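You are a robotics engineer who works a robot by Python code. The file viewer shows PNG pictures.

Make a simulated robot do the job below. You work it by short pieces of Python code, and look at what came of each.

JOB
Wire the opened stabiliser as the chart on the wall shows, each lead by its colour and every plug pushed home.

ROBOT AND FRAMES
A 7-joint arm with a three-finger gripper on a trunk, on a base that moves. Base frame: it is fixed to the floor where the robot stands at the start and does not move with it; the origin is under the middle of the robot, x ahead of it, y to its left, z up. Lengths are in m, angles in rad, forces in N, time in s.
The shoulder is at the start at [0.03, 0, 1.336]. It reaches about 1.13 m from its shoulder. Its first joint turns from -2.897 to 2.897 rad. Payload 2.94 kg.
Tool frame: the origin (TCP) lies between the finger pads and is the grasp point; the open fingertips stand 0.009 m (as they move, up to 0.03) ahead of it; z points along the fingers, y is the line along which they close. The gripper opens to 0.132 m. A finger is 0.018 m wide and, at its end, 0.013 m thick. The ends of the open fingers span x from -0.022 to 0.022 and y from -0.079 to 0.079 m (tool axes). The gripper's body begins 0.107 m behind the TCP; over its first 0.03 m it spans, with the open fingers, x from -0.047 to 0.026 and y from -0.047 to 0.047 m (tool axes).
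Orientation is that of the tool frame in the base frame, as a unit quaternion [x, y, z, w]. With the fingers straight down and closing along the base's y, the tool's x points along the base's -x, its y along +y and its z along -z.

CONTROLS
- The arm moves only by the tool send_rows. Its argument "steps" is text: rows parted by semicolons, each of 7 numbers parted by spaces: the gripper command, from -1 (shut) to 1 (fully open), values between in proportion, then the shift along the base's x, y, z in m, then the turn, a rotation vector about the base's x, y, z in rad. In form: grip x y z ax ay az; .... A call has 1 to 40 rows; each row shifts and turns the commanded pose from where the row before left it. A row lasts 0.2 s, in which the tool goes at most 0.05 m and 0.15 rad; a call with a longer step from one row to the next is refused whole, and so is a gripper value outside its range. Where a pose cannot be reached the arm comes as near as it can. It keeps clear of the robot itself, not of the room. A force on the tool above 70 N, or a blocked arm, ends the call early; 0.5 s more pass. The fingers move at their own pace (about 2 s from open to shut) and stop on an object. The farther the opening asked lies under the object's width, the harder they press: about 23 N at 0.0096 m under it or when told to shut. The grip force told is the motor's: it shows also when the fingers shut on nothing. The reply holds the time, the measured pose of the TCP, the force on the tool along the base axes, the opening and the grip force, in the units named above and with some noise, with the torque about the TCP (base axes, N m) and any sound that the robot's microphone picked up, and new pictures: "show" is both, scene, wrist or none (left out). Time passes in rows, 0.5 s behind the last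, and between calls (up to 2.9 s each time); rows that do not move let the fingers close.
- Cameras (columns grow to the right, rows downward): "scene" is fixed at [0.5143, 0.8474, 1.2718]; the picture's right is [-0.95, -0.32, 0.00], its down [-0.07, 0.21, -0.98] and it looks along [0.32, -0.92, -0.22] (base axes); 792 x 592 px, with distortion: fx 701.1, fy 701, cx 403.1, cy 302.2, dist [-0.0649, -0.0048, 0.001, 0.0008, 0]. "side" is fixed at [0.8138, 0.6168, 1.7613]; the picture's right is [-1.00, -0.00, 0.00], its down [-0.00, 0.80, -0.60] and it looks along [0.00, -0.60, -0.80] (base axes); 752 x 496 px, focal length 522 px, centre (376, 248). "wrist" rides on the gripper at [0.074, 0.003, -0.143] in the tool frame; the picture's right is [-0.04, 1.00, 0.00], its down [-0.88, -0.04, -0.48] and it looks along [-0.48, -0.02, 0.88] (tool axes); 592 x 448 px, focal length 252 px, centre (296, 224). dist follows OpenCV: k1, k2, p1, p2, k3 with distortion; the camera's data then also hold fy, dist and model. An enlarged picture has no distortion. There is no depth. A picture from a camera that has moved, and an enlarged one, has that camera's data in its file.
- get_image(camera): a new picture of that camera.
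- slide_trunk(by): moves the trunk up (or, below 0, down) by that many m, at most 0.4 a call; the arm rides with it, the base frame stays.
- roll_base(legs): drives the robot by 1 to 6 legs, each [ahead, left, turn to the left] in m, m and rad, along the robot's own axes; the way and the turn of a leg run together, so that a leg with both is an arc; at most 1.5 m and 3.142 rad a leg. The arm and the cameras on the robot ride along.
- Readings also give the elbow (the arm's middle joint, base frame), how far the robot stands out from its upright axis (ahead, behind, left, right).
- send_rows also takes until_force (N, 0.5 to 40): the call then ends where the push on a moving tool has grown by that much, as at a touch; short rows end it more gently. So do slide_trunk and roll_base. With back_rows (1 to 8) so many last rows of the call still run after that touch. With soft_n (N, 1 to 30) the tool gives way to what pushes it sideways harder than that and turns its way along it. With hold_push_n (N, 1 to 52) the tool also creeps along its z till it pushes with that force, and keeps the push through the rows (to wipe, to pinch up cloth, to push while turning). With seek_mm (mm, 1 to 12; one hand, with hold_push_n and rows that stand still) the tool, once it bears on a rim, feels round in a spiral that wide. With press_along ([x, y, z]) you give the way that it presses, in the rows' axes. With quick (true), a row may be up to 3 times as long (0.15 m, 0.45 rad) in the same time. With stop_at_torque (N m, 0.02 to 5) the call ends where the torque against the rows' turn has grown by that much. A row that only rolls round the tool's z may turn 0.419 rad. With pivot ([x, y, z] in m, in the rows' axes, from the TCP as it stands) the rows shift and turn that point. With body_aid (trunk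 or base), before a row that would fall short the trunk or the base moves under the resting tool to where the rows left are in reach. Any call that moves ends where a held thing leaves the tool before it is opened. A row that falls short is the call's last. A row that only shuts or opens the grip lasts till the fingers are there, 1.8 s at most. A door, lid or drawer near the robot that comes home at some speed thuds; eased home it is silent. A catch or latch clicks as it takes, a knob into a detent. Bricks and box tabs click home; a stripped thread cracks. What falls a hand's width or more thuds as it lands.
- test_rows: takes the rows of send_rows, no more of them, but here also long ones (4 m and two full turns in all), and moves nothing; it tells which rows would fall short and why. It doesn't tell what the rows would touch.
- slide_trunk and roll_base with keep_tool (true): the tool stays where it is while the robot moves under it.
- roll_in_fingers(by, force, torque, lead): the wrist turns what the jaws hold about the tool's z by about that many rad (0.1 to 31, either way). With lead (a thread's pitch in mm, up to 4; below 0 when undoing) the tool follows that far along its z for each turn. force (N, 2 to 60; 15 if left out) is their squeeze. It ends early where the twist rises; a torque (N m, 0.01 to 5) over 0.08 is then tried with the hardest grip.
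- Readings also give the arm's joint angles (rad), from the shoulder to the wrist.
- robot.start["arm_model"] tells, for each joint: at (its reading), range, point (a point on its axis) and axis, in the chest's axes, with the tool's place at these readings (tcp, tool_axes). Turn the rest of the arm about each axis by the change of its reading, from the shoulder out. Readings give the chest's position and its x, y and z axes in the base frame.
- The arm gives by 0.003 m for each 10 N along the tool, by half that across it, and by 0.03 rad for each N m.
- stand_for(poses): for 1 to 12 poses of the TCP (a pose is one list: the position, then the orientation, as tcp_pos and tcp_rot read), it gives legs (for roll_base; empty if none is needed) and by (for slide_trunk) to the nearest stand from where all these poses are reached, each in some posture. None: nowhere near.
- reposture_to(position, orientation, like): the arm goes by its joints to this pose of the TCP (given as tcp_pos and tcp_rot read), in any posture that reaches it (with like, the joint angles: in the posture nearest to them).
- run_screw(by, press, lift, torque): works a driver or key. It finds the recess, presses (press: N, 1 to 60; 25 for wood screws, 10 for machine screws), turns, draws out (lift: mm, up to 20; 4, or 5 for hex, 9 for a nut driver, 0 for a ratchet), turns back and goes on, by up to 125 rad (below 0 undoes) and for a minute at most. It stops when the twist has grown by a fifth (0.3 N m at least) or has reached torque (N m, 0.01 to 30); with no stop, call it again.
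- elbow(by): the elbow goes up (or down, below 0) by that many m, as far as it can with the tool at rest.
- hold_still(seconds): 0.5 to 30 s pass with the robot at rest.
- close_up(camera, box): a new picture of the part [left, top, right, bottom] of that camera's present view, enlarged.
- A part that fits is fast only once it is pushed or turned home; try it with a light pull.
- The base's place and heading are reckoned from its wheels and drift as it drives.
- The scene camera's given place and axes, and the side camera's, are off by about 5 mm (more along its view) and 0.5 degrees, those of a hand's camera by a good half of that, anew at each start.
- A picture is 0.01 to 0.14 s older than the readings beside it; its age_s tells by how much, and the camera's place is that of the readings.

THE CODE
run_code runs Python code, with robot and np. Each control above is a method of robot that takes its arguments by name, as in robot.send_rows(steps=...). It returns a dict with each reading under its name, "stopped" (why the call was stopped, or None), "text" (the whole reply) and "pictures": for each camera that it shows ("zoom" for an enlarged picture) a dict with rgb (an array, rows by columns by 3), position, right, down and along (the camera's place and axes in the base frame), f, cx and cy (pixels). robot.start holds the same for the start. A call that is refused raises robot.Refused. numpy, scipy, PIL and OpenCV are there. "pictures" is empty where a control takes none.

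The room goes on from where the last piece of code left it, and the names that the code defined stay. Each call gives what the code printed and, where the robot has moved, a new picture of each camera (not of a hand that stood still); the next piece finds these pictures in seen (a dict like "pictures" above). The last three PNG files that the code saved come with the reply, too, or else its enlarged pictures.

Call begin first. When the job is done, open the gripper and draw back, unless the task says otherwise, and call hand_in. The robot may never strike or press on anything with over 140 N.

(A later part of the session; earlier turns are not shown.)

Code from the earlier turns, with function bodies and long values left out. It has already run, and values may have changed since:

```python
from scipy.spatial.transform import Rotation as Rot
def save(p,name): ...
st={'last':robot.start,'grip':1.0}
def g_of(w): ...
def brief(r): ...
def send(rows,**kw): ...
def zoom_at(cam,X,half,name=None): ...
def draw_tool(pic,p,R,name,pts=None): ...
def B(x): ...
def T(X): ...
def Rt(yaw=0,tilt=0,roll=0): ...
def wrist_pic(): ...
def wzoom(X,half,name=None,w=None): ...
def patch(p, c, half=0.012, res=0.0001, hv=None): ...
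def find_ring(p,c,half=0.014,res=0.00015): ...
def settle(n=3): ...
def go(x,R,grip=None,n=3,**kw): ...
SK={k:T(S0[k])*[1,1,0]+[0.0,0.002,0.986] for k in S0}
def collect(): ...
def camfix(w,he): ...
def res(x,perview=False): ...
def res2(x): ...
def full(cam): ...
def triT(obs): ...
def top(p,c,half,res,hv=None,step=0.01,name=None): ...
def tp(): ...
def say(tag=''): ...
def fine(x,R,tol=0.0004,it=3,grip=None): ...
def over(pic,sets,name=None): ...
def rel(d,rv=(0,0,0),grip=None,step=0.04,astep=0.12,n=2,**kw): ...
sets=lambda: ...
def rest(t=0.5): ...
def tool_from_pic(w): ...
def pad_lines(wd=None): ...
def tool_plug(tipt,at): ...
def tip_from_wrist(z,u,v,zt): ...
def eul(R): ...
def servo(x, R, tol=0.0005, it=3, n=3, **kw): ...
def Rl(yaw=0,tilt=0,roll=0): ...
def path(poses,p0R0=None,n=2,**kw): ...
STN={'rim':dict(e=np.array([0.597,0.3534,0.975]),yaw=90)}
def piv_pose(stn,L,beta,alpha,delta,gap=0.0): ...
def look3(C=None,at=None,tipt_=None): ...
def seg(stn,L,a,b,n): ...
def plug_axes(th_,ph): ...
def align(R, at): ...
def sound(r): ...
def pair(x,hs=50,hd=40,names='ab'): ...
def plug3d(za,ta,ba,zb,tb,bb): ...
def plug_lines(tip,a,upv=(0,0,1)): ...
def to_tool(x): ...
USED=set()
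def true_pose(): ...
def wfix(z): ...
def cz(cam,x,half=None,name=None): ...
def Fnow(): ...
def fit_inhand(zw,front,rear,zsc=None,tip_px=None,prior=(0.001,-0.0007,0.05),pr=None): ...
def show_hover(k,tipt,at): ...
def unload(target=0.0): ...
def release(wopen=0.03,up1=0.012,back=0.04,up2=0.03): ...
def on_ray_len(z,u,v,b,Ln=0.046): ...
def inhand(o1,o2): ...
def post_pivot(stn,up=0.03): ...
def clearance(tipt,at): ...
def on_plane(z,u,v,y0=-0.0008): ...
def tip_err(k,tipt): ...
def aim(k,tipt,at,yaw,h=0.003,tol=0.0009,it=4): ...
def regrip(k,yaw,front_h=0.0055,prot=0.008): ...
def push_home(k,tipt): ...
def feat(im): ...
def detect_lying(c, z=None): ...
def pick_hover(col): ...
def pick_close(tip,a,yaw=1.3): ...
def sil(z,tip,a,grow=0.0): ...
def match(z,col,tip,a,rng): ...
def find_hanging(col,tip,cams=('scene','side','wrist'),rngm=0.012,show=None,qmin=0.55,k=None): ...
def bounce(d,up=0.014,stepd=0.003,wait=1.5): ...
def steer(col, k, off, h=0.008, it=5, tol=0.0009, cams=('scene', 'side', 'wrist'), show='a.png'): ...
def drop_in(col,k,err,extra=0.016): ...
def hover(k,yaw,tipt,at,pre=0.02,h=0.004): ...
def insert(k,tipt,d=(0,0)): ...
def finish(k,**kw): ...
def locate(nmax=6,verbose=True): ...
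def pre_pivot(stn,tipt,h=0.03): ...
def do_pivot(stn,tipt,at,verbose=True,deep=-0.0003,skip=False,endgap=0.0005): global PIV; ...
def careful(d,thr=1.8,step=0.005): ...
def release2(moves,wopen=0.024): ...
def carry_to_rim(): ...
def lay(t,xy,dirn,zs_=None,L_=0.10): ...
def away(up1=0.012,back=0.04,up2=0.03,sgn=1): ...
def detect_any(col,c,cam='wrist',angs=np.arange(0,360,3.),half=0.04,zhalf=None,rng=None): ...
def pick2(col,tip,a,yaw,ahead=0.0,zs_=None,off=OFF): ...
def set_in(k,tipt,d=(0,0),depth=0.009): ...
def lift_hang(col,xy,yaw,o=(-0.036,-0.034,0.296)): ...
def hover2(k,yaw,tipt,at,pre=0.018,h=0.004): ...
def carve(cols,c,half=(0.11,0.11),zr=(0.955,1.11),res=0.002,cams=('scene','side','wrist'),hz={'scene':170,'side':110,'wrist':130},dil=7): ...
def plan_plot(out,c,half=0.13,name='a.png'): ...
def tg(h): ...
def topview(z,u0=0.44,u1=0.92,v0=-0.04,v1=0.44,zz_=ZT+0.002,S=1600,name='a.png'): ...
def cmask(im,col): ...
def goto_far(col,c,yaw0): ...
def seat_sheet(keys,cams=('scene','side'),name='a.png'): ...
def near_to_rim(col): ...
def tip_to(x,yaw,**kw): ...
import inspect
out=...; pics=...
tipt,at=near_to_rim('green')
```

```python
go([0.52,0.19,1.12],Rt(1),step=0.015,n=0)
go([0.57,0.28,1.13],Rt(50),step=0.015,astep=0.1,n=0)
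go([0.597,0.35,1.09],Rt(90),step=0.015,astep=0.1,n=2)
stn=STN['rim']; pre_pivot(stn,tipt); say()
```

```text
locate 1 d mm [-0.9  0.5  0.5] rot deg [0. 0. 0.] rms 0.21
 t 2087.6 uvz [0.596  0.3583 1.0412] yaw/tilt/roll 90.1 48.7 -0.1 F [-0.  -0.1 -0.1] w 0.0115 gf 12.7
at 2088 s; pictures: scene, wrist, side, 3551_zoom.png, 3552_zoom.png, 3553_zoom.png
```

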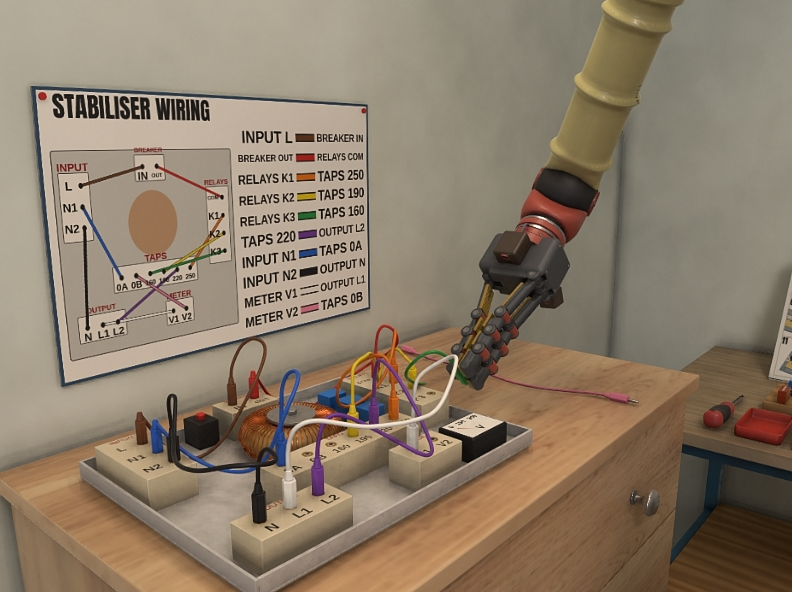

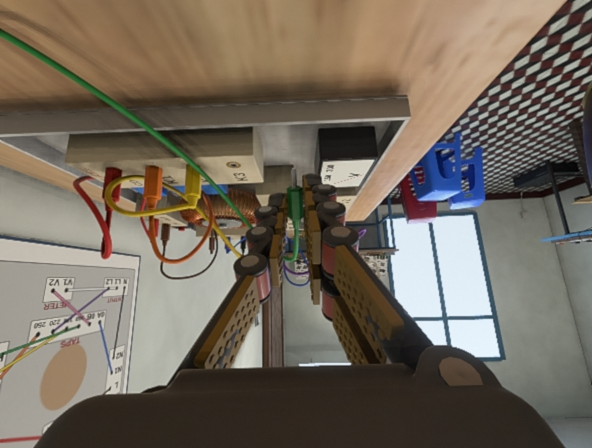

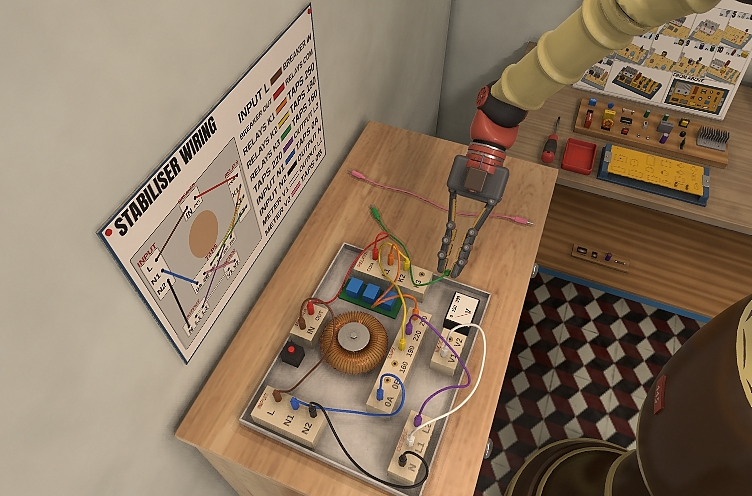

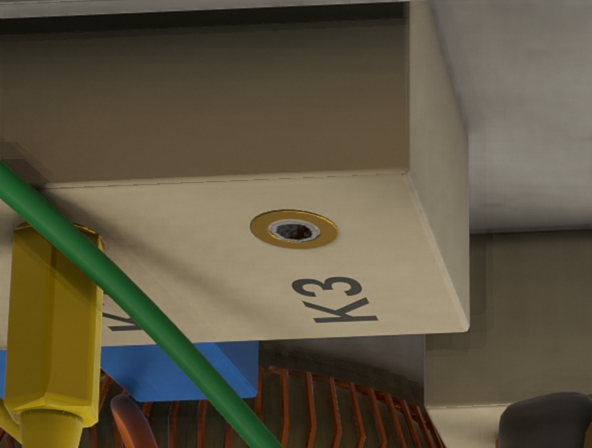

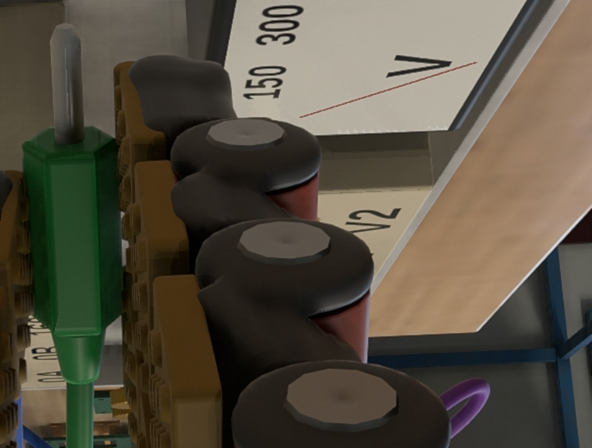

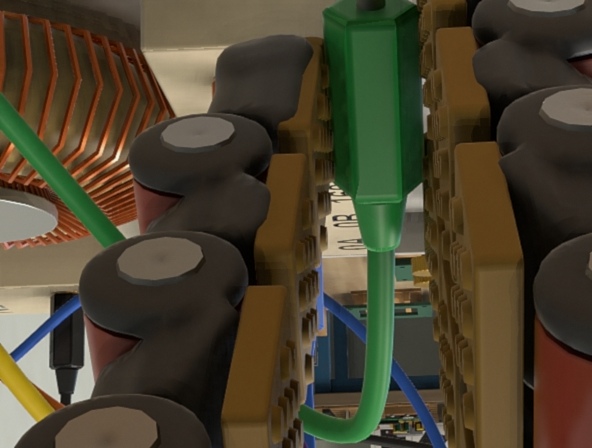

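```python
ok=do_pivot(stn,tipt,at)
if ok: zs=post_pivot(stn)
```

```text
start err [-1.3 -0.  -0.7] F [ 0.  -0.2 -0.1] | 20: err [ 0.4  3.8 -0.7] F [ 0.8  8.6 -2.6] w 0.0115 | 42: err [1.7 1.6 0.5] F [-0.5  3.7 -0.4] w 0.0104 | 66: err [ 0.5  2.2 -0.2] F [ 0.3  1.9 -0.5] w 0.0098 | 90: err [ 0.3 -0.9 -0.8] F [-0.2  0.8 -0.2] w 0.0084
 t 2108.2 uvz [0.5987 0.3597 1.046 ] yaw/tilt/roll 89.9 -0.2 0.1 F [-0.1  0.1 -0.1] w 0.0084 gf 6.3 
locate 1 d mm [-1.2 -0.8 -0.6] rot deg [-0.01  0.01 -0.  ] rms 0.27
at 2108 s; pictures: scene, wrist, side, a.png, b.png
```

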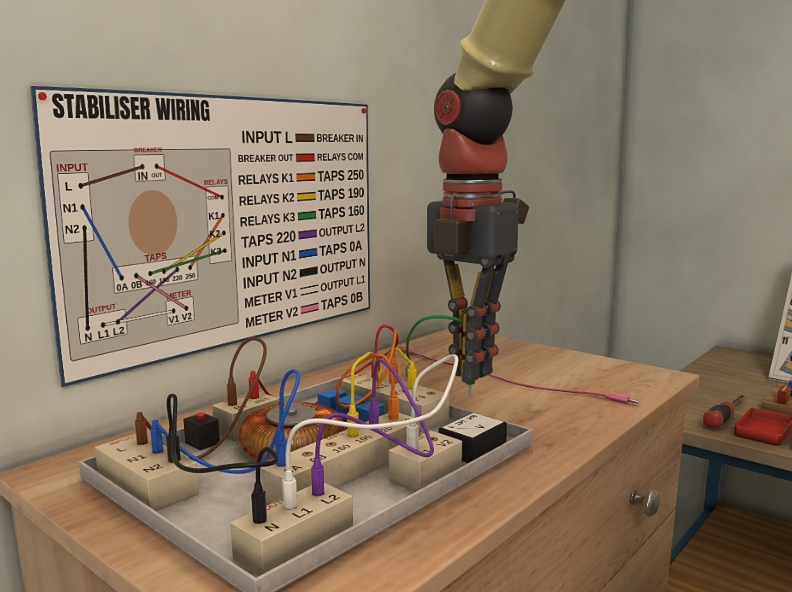

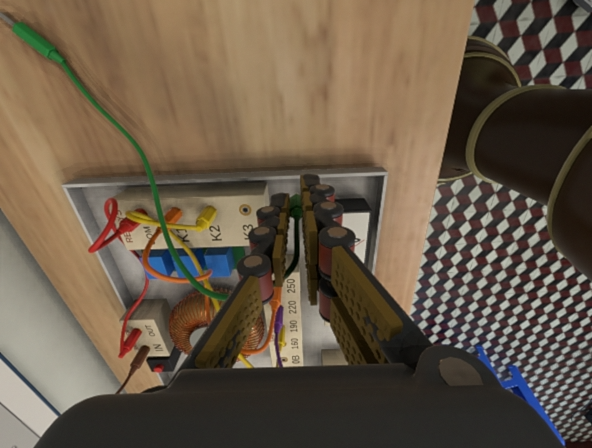

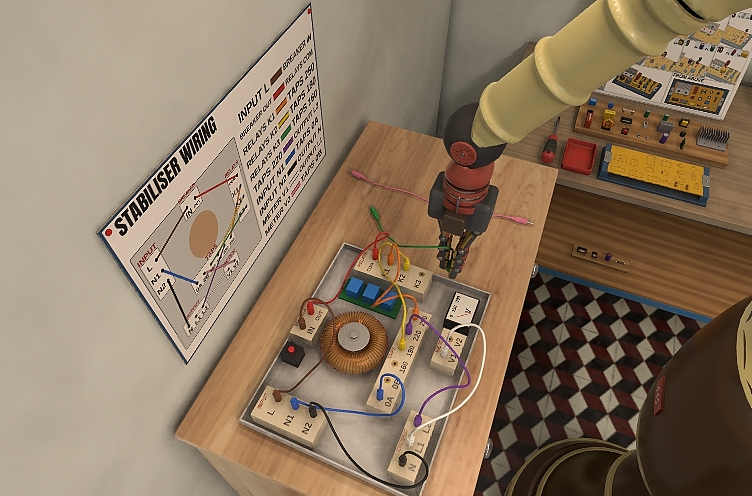

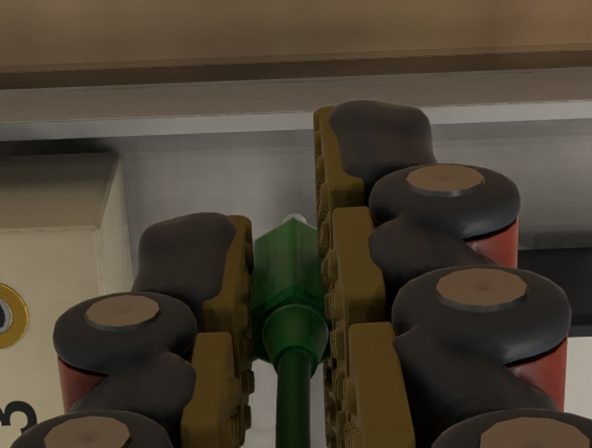

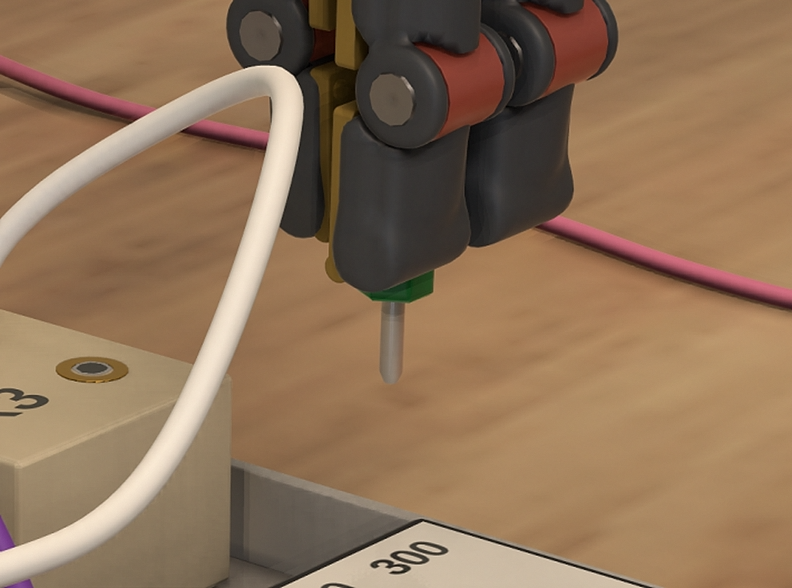

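```python
print(st['grip'])
r=send([[-1,0,0,0,0,0,0]]*3); say()
p,R=locate(); C=p+R.apply([0,0,0.04]); zs=[cz('wrist',C,50,'a.png'),cz('scene',C,50,'b.png')]
```

```text
-1
 t 2108.9 uvz [0.5984 0.3595 1.0461] yaw/tilt/roll 89.9 -0.2 0.1 F [-0.3  0.2 -0. ] w 0.0084 gf 5.9 
locate 1 d mm [-1.1 -0.8 -0.6] rot deg [-0.01  0.01 -0.  ] rms 0.27
at 2109 s; pictures: scene, wrist, side, a.png, b.png
```

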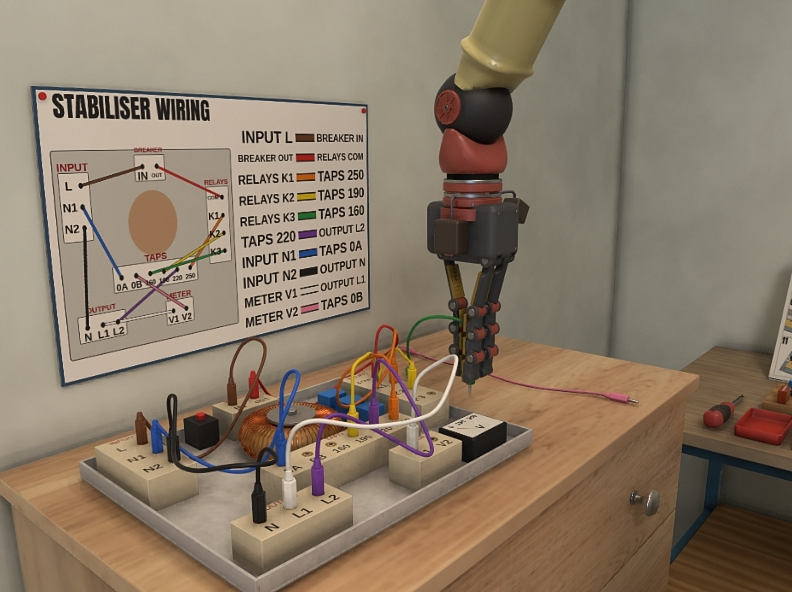

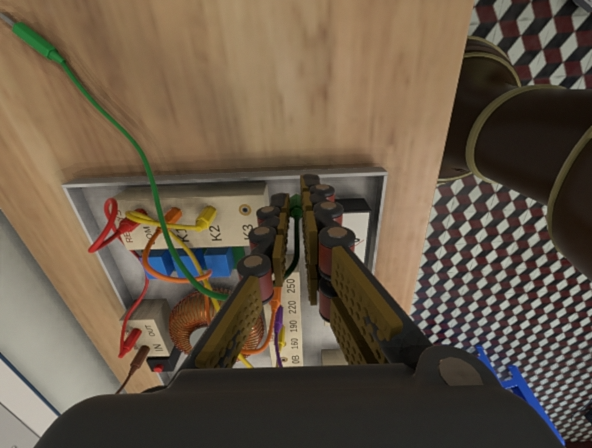

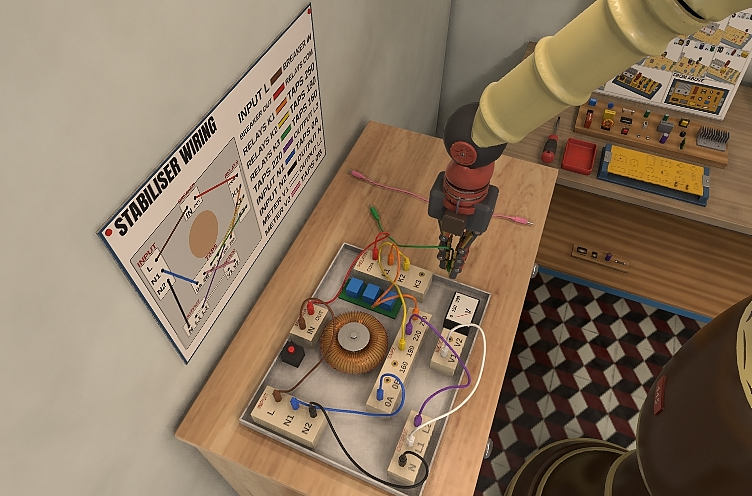

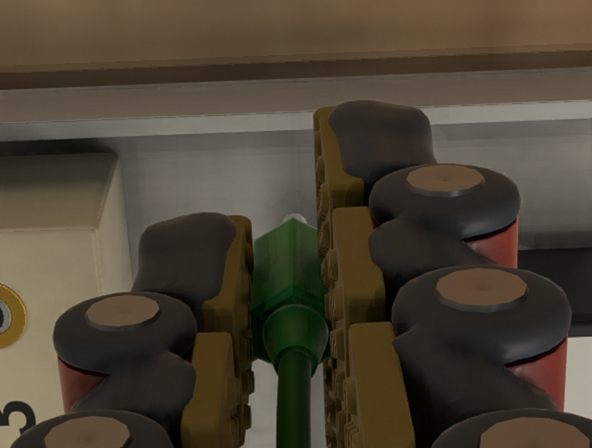

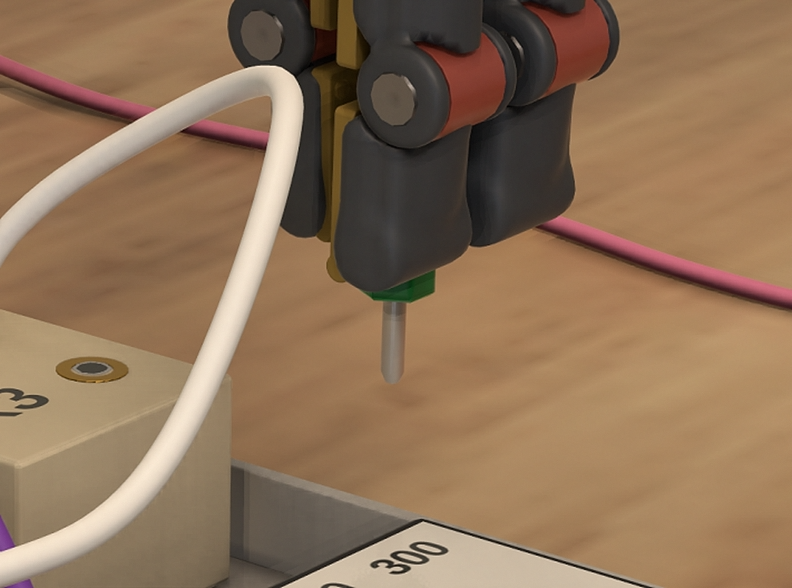

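```python
tipt,at=fit_inhand(zs[0],(294,221),(292,288),zs[1],(393,384),prior=(0,-0.0007,0.045)); clearance(tipt,at)
save(np.hstack([over(zs[0],[(tool_plug(tipt,at),(0,255,255))])[:,100:500],over(zs[1],[(tool_plug(tipt,at),(0,255,255))])[70:518,150:650]]),'c.png')
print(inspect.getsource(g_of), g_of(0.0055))
print(st.get('last',{}).get('text') if isinstance(st.get('last',{}),dict) else None, list(st.keys()))
```

```text
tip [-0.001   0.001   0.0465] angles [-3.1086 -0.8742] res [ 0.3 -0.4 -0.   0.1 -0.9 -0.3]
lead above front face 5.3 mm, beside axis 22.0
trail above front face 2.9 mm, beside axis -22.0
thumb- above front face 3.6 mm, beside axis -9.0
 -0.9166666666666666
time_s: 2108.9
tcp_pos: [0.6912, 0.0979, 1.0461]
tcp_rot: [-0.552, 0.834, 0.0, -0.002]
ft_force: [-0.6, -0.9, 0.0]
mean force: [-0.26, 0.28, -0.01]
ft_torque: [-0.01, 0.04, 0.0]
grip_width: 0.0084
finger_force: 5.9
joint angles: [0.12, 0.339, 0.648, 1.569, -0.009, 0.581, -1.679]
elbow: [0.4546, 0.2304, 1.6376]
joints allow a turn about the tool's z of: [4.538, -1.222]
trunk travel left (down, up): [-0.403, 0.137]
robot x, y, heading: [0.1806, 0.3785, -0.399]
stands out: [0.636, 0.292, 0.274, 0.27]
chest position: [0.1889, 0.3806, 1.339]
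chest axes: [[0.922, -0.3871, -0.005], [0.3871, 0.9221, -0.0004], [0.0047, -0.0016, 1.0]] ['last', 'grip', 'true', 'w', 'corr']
at 2109 s; pictures: c.png
```

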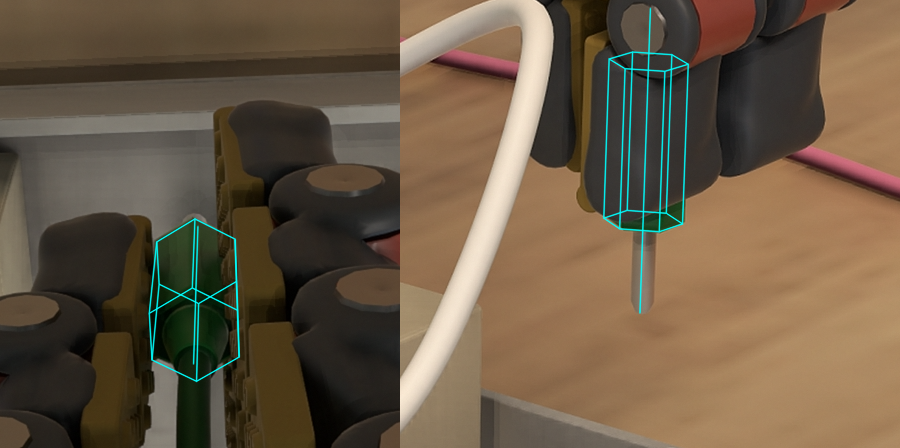

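```python
go([0.60,0.30,1.09],Rt(70),step=0.012,astep=0.1,n=0)
go([0.64,0.26,1.15],Rt(-10),step=0.012,astep=0.1,n=0)
go([0.67,0.255,1.25],Rt(-30),step=0.012,astep=0.1,n=0)
go([0.66,0.26,1.32],Rt(-50),step=0.008,astep=0.08,n=2); rest(2.5)
st['corr']=(np.zeros(3),Rot.identity()); p,R=true_pose(); say()
t,qs,e=find_hanging('green',p+R.apply([-0.04,-0.01,0.282]),rngm=0.03,show='a.png'); print(t,qs,e)
```

```text
t 2122.0 uvz [0.6616 0.2602 1.3209] yaw/tilt/roll -50.1 0.1 -0.1 F [-0.1  0.2 -0.1] w 0.0079 gf 5.6 
[0.6503 0.2161 1.0433] [0.95, 0.51, 0.68] [0.0009, 0.0009]
at 2122 s; pictures: scene, wrist, side, a.png
```

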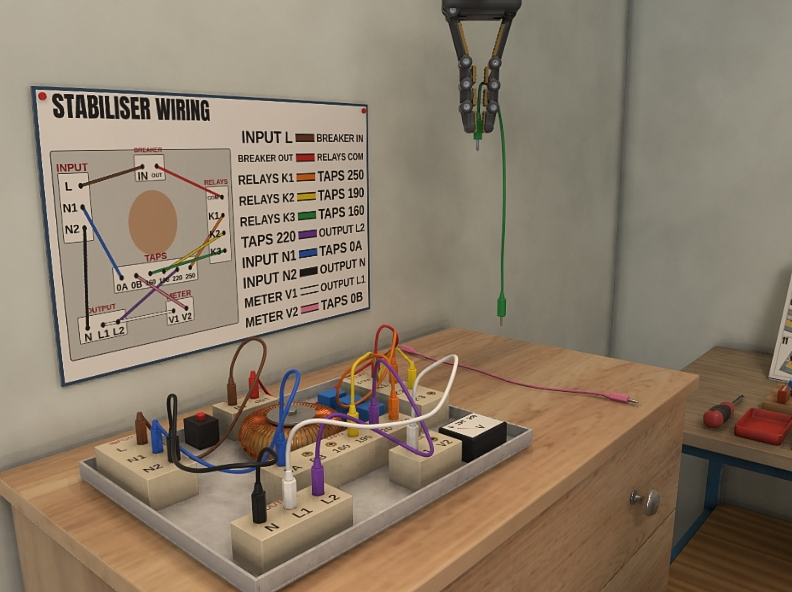

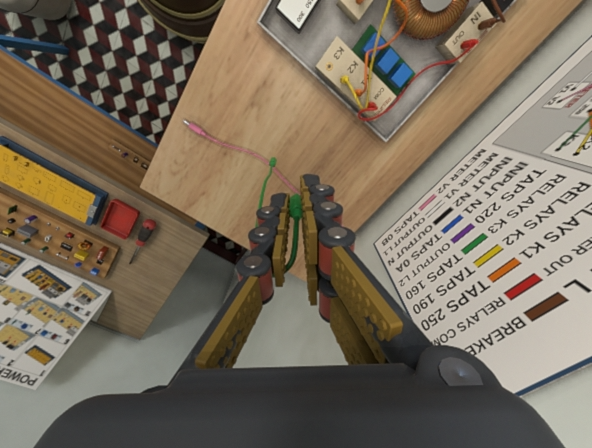

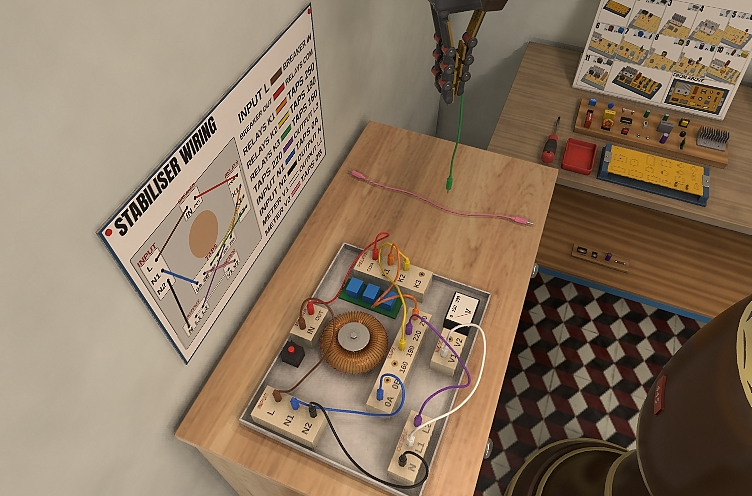

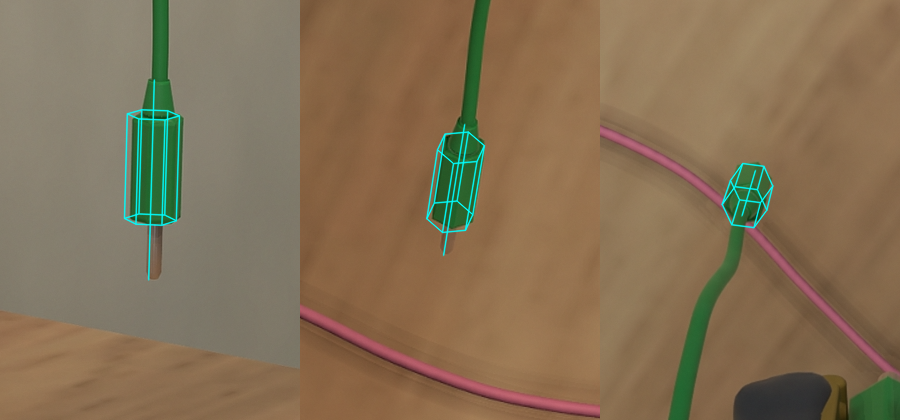

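```python
lay(t,(0.668,0.245),(-0.15,0.99)); say()
go([0.632,0.45,1.15],Rt(-65),step=0.008,astep=0.06,n=2); say()
z1=cz('scene',[0.63,0.42,1.05],150,'a.png'); z2=cz('side',[0.64,0.40,1.0],120,'b.png')
```

```text
t 2130.7 uvz [0.6633 0.3882 1.1775] yaw/tilt/roll -50.1 0.2 -0.1 F [-0.1  0.5 -0.6] w 0.0079 gf 5.8 
 t 2133.3 uvz [0.634  0.4501 1.1509] yaw/tilt/roll -64.6 0.2 -0.0 F [-0.3  0.2 -0.3] w 0.0079 gf 5.4
at 2133 s; pictures: scene, wrist, side, a.png, b.png
```

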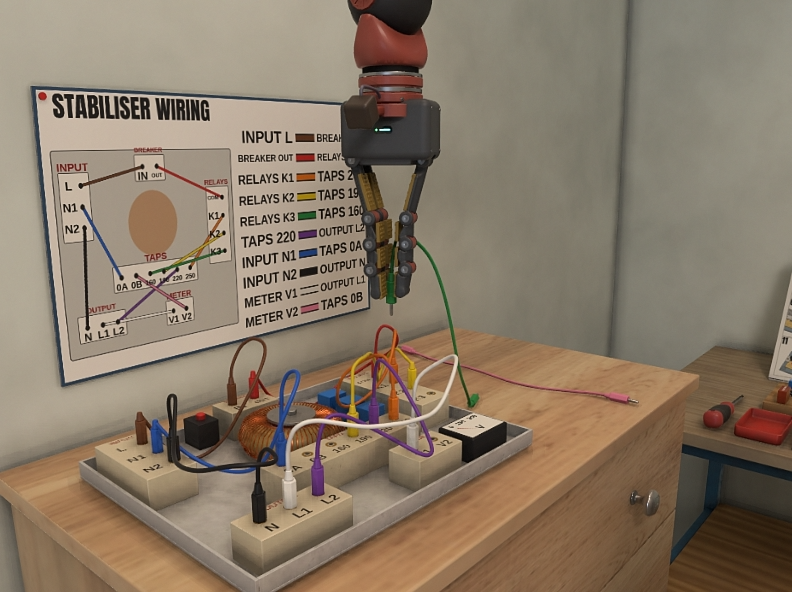

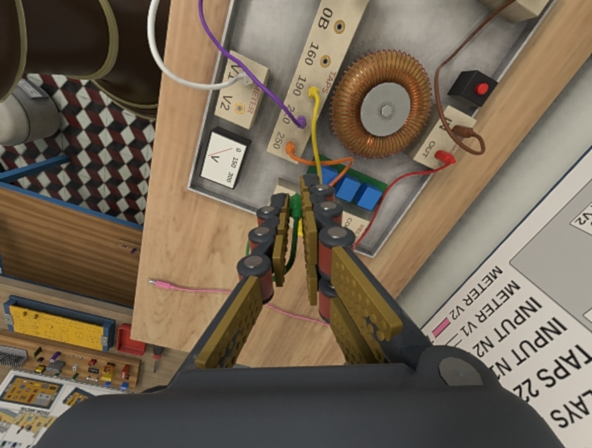

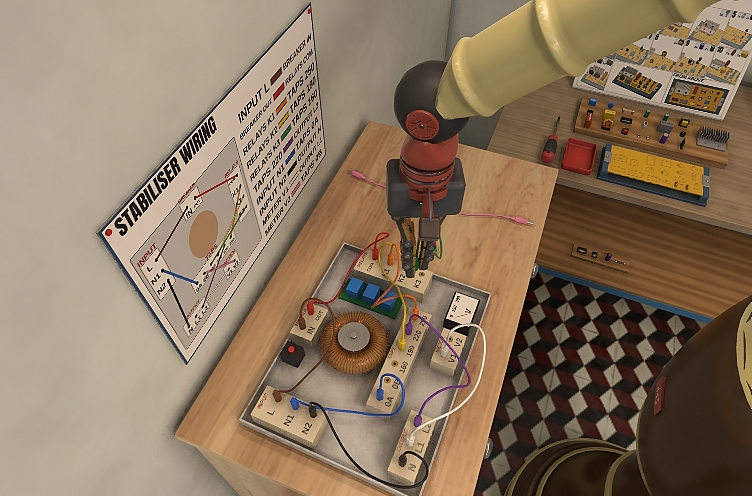

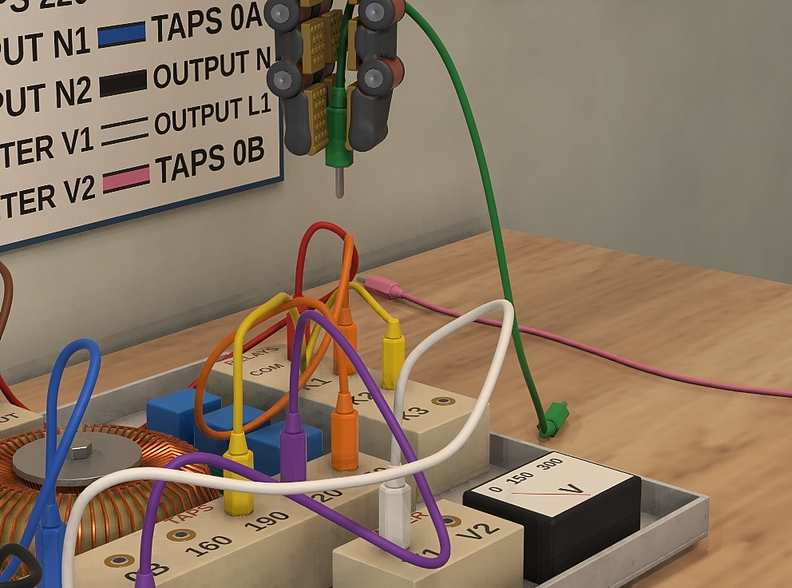

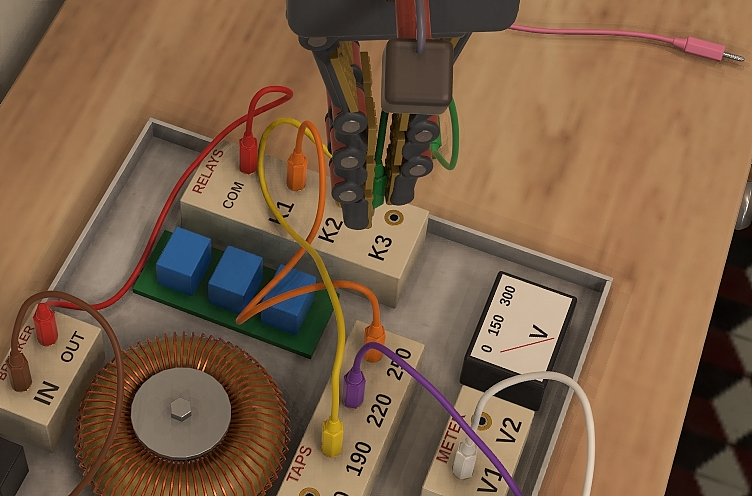

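```python
tip_to([0.625,0.49,1.085],-65,step=0.007)
tip_to([0.621,0.53,1.075],-65,step=0.006)
tip_to([0.620,0.553,1.05],-65,step=0.006)
tip_to([0.621,0.552,1.02],-65,step=0.006,n=2)
hover2('160',-65,tipt,at,pre=0.014); zs=show_hover('160',tipt,at); say()
z1=cz('scene',[0.63,0.42,1.03],150,'b.png'); z2=cz('side',[0.64,0.40,1.0],120,'c.png')
```

```text
locate 2 d mm [-1.6 -0.5 -0. ] rot deg [-0.01  0.01  0.01] rms 0.26
tip err mm [ 0.1 -0.7  4.4] F [-0.5 -0.  -0.1] iters 1
 t 2142.6 uvz [0.6226 0.5483 1.0449] yaw/tilt/roll -64.6 -3.0 -1.2 F [-0.5 -0.  -0.1] w 0.0079 gf 5.5
at 2143 s; pictures: scene, wrist, side, a.png, b.png, c.png
```

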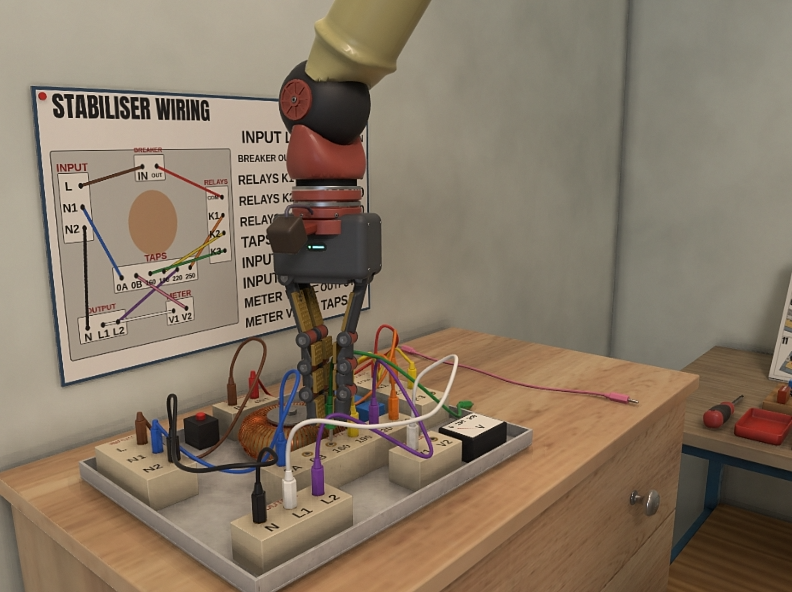

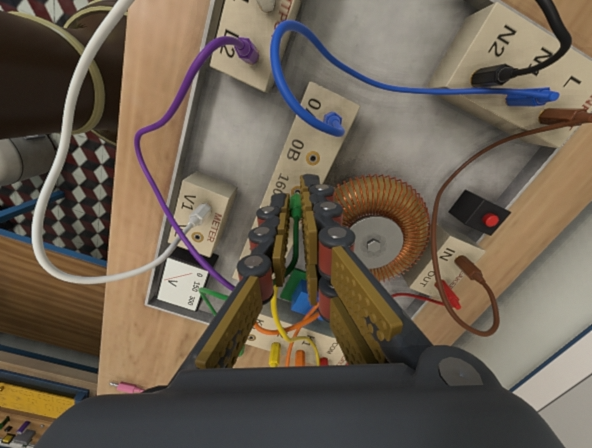

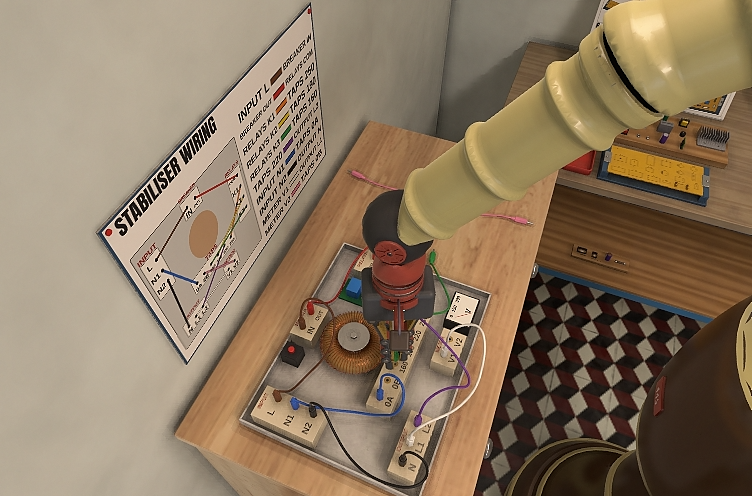

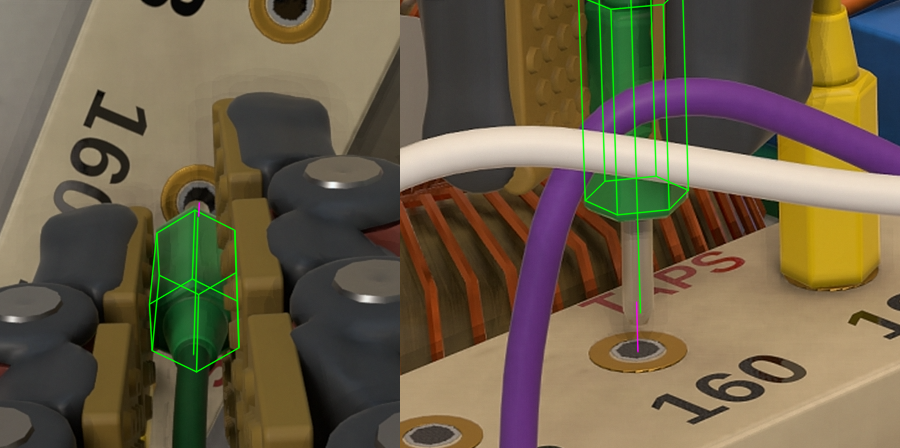

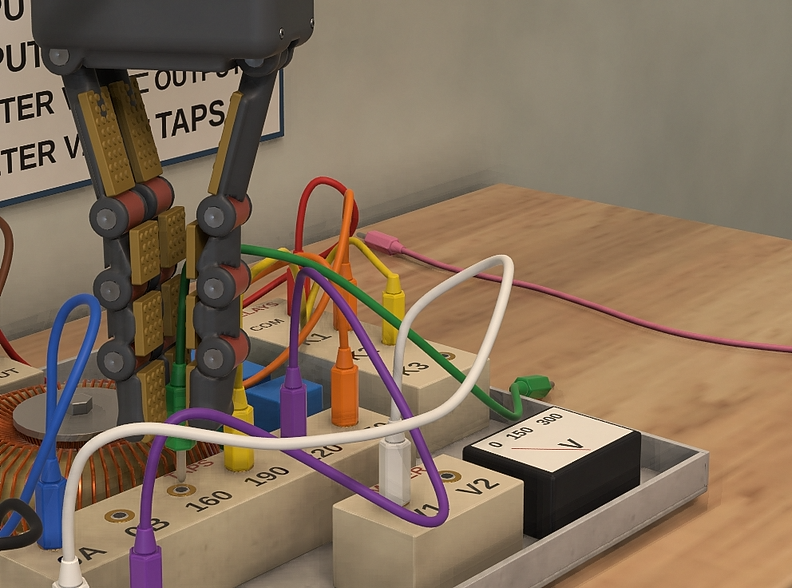

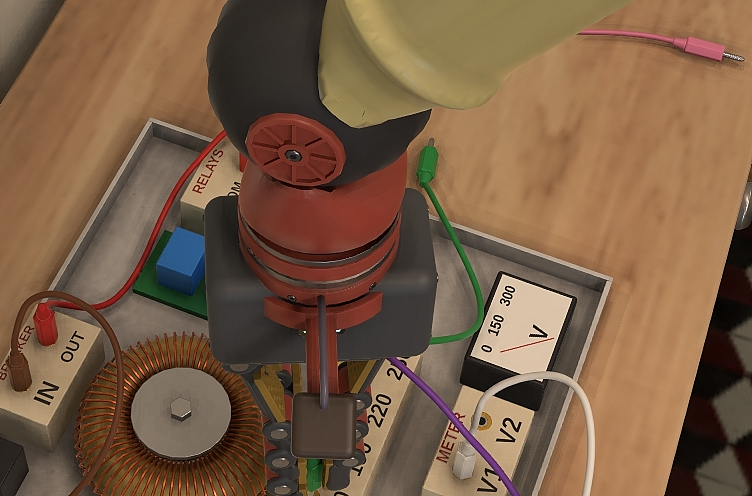

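```python
ok=set_in('160',tipt,d=(0.0,0.0003))
print(ok); say()
if ok:
    tipt=regrip('160',-65,prot=0.009); at=np.array([0,0,1.])
    z1=cz('wrist',SK['160']+[0,0,0.015],50); z2=cz('scene',SK['160']+[0,0,0.02],66)
    save(z1['rgb'],'a.png'); save(z2['rgb'],'b.png'); say()
```

```text
entered [ 0.1 -1.5 -2.7] [ 0.6 -2.2  3.6]
set in [ 1.2 -1.3 -6.6] [-0.6 -2.   7. ]
True
 t 2147.6 uvz [0.6242 0.5502 1.032 ] yaw/tilt/roll -64.7 -3.0 -1.0 F [-0.6 -2.   7. ] w 0.0079 gf 5.6 
regrip err [-0.3  0.1  0.4] [-0.2 -0.2 -0. ]
 t 2152.1 uvz [0.6223 0.5526 1.037 ] yaw/tilt/roll -65.1 -0.0 0.0 F [-0.2 -0.2 -0. ] w 0.0171 gf 0.0
at 2152 s; pictures: scene, wrist, side, a.png, b.png
```

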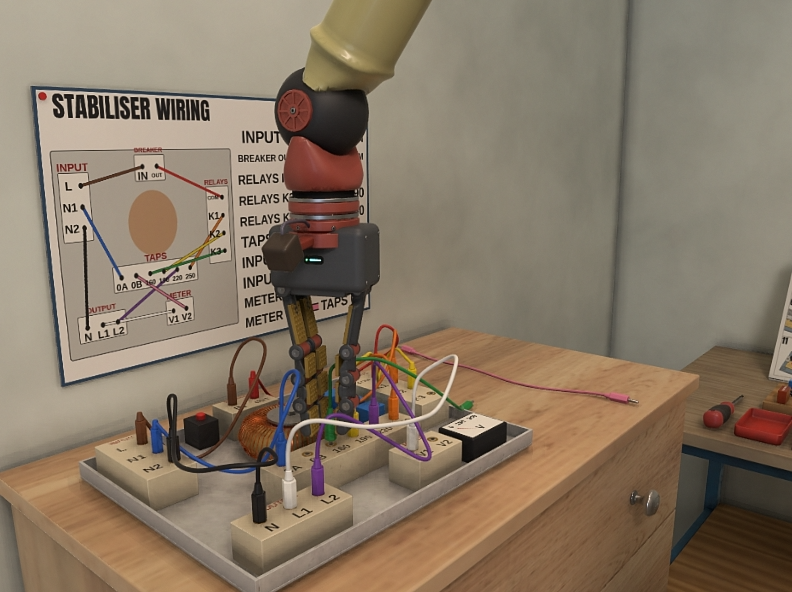

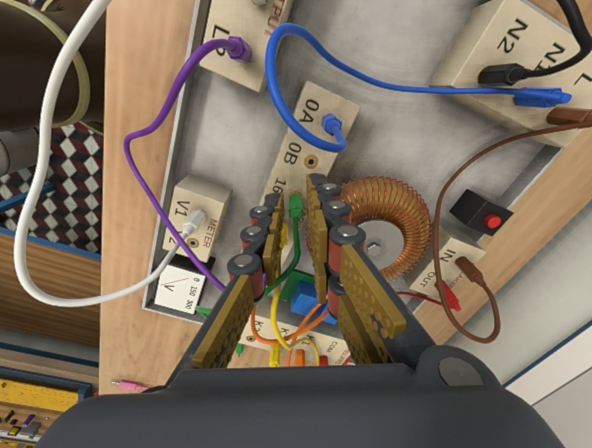

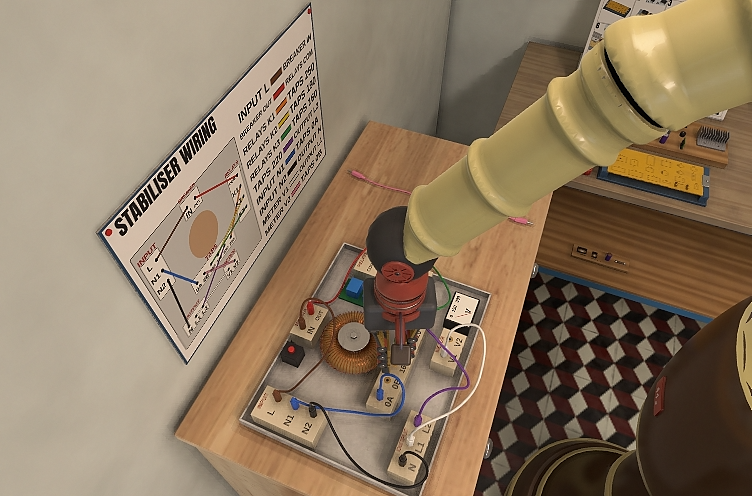

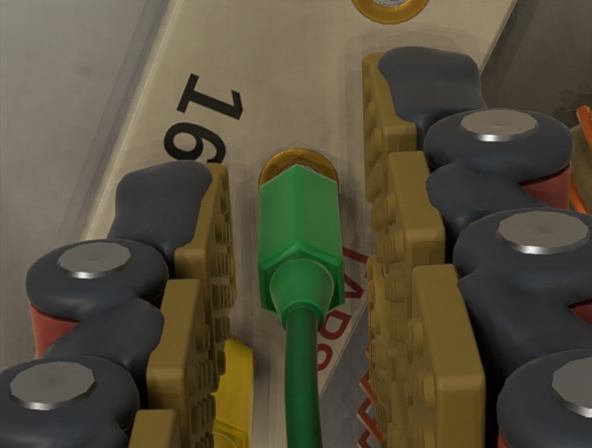

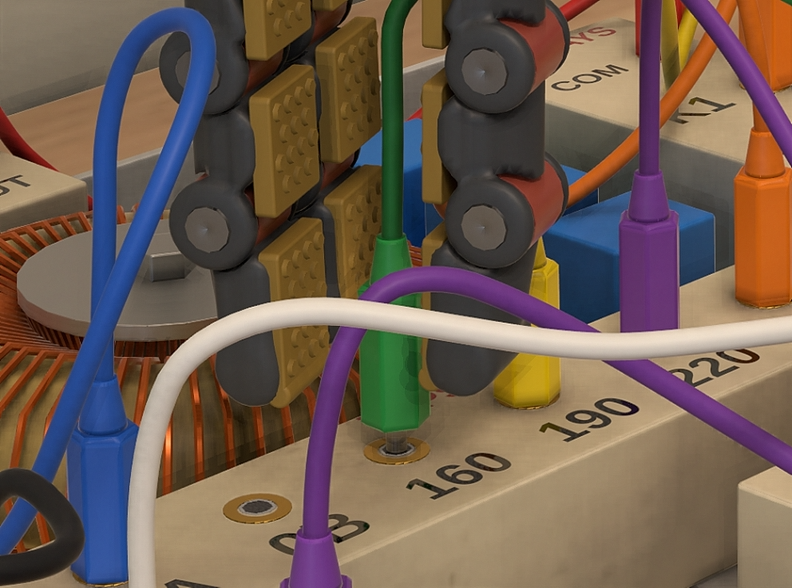

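```python
send([[-1,0,0,0,0,0,0]]*3); say('closed')
ok=push_home('160',tipt)
print(ok)
z2=cz('scene',SK['160']+[0,0,0.02],66); save(z2['rgb'],'b.png')
```

```text
closed t 2153.5 uvz [0.623  0.5524 1.0347] yaw/tilt/roll -65.1 0.1 -0.2 F [-0.3 -0.2  0.1] w 0.01 gf 22.6 
0.0mm [-1.4 -0.   6.6] | 0.3mm [-2.2 -0.   9.9] | 3.9mm [-1.7  0.8  8.1] SNAP | 4.1mm [-1.3  0.6 10.2] | 4.1mm [-3.   0.4 13.9]
tip now [ -0.8   0.2 -14.8] ['heard: snap'] None
True
at 2159 s; pictures: scene, wrist, side, b.png
```

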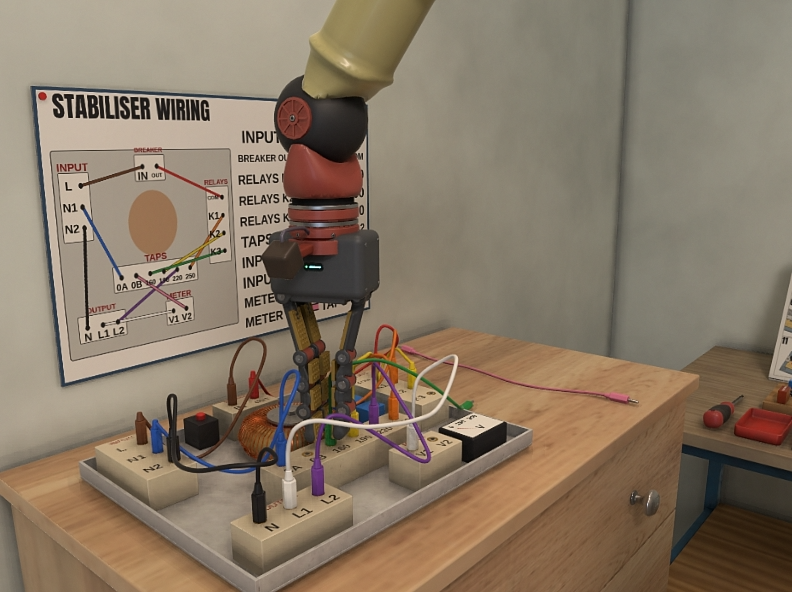

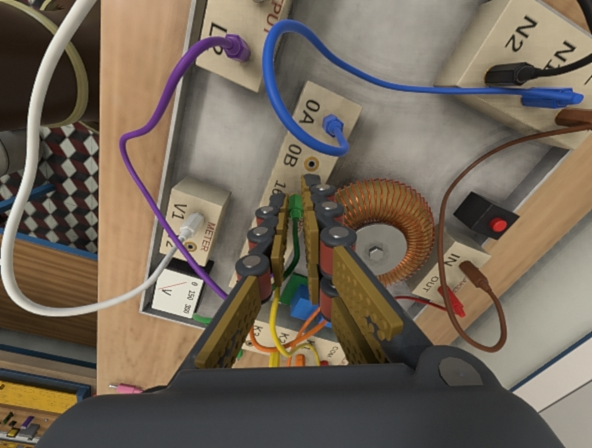

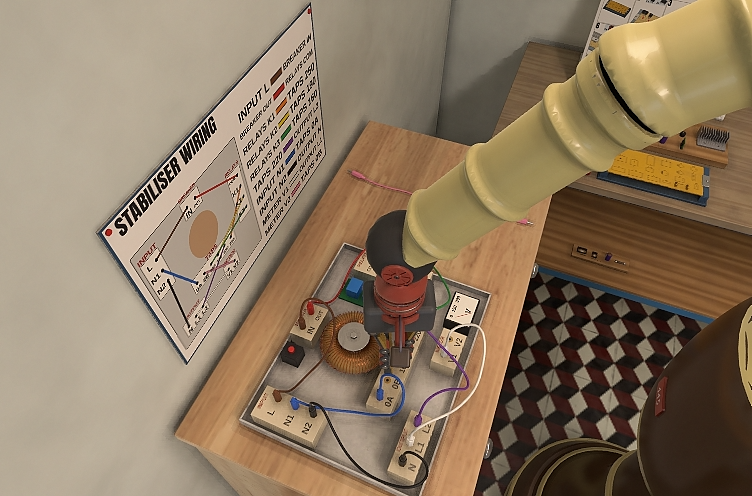

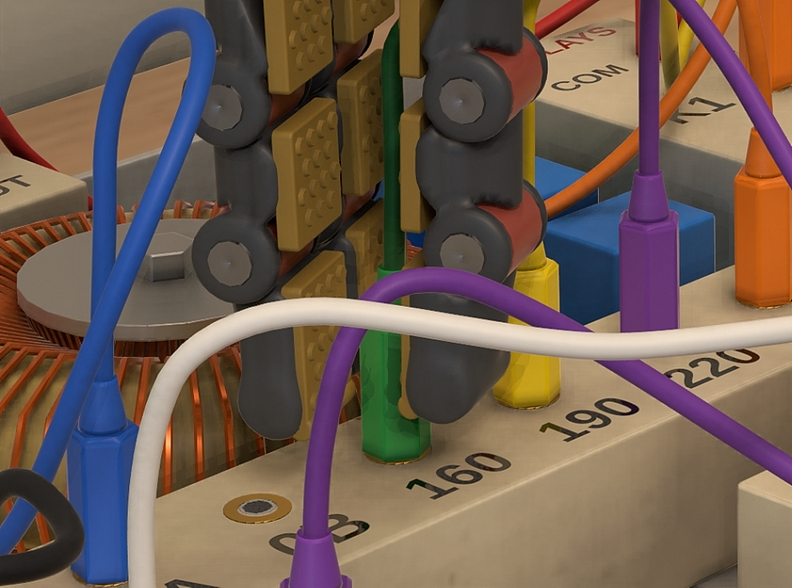

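```python
USED.add('160')
ex=Rl(-65).apply([1,0,0])
ok=release2([[0,0,0.002],ex*0.018,[0,0,0.024],ex*0.010],wopen=0.016)
z2=cz('scene',SK['160']+[0,0,0.05],90); save(z2['rgb'],'b.png')
```

```text
unloaded F [ 1.3  1.5 -0.1] [0.6225 0.5542 1.0306]
released t 2168.6 uvz [0.6108 0.5788 1.054 ] yaw/tilt/roll -65.0 0.2 -0.0 F [-0.6  0.6 -0.3] w 0.0161 gf 0.2
at 2169 s; pictures: scene, wrist, side, b.png
```

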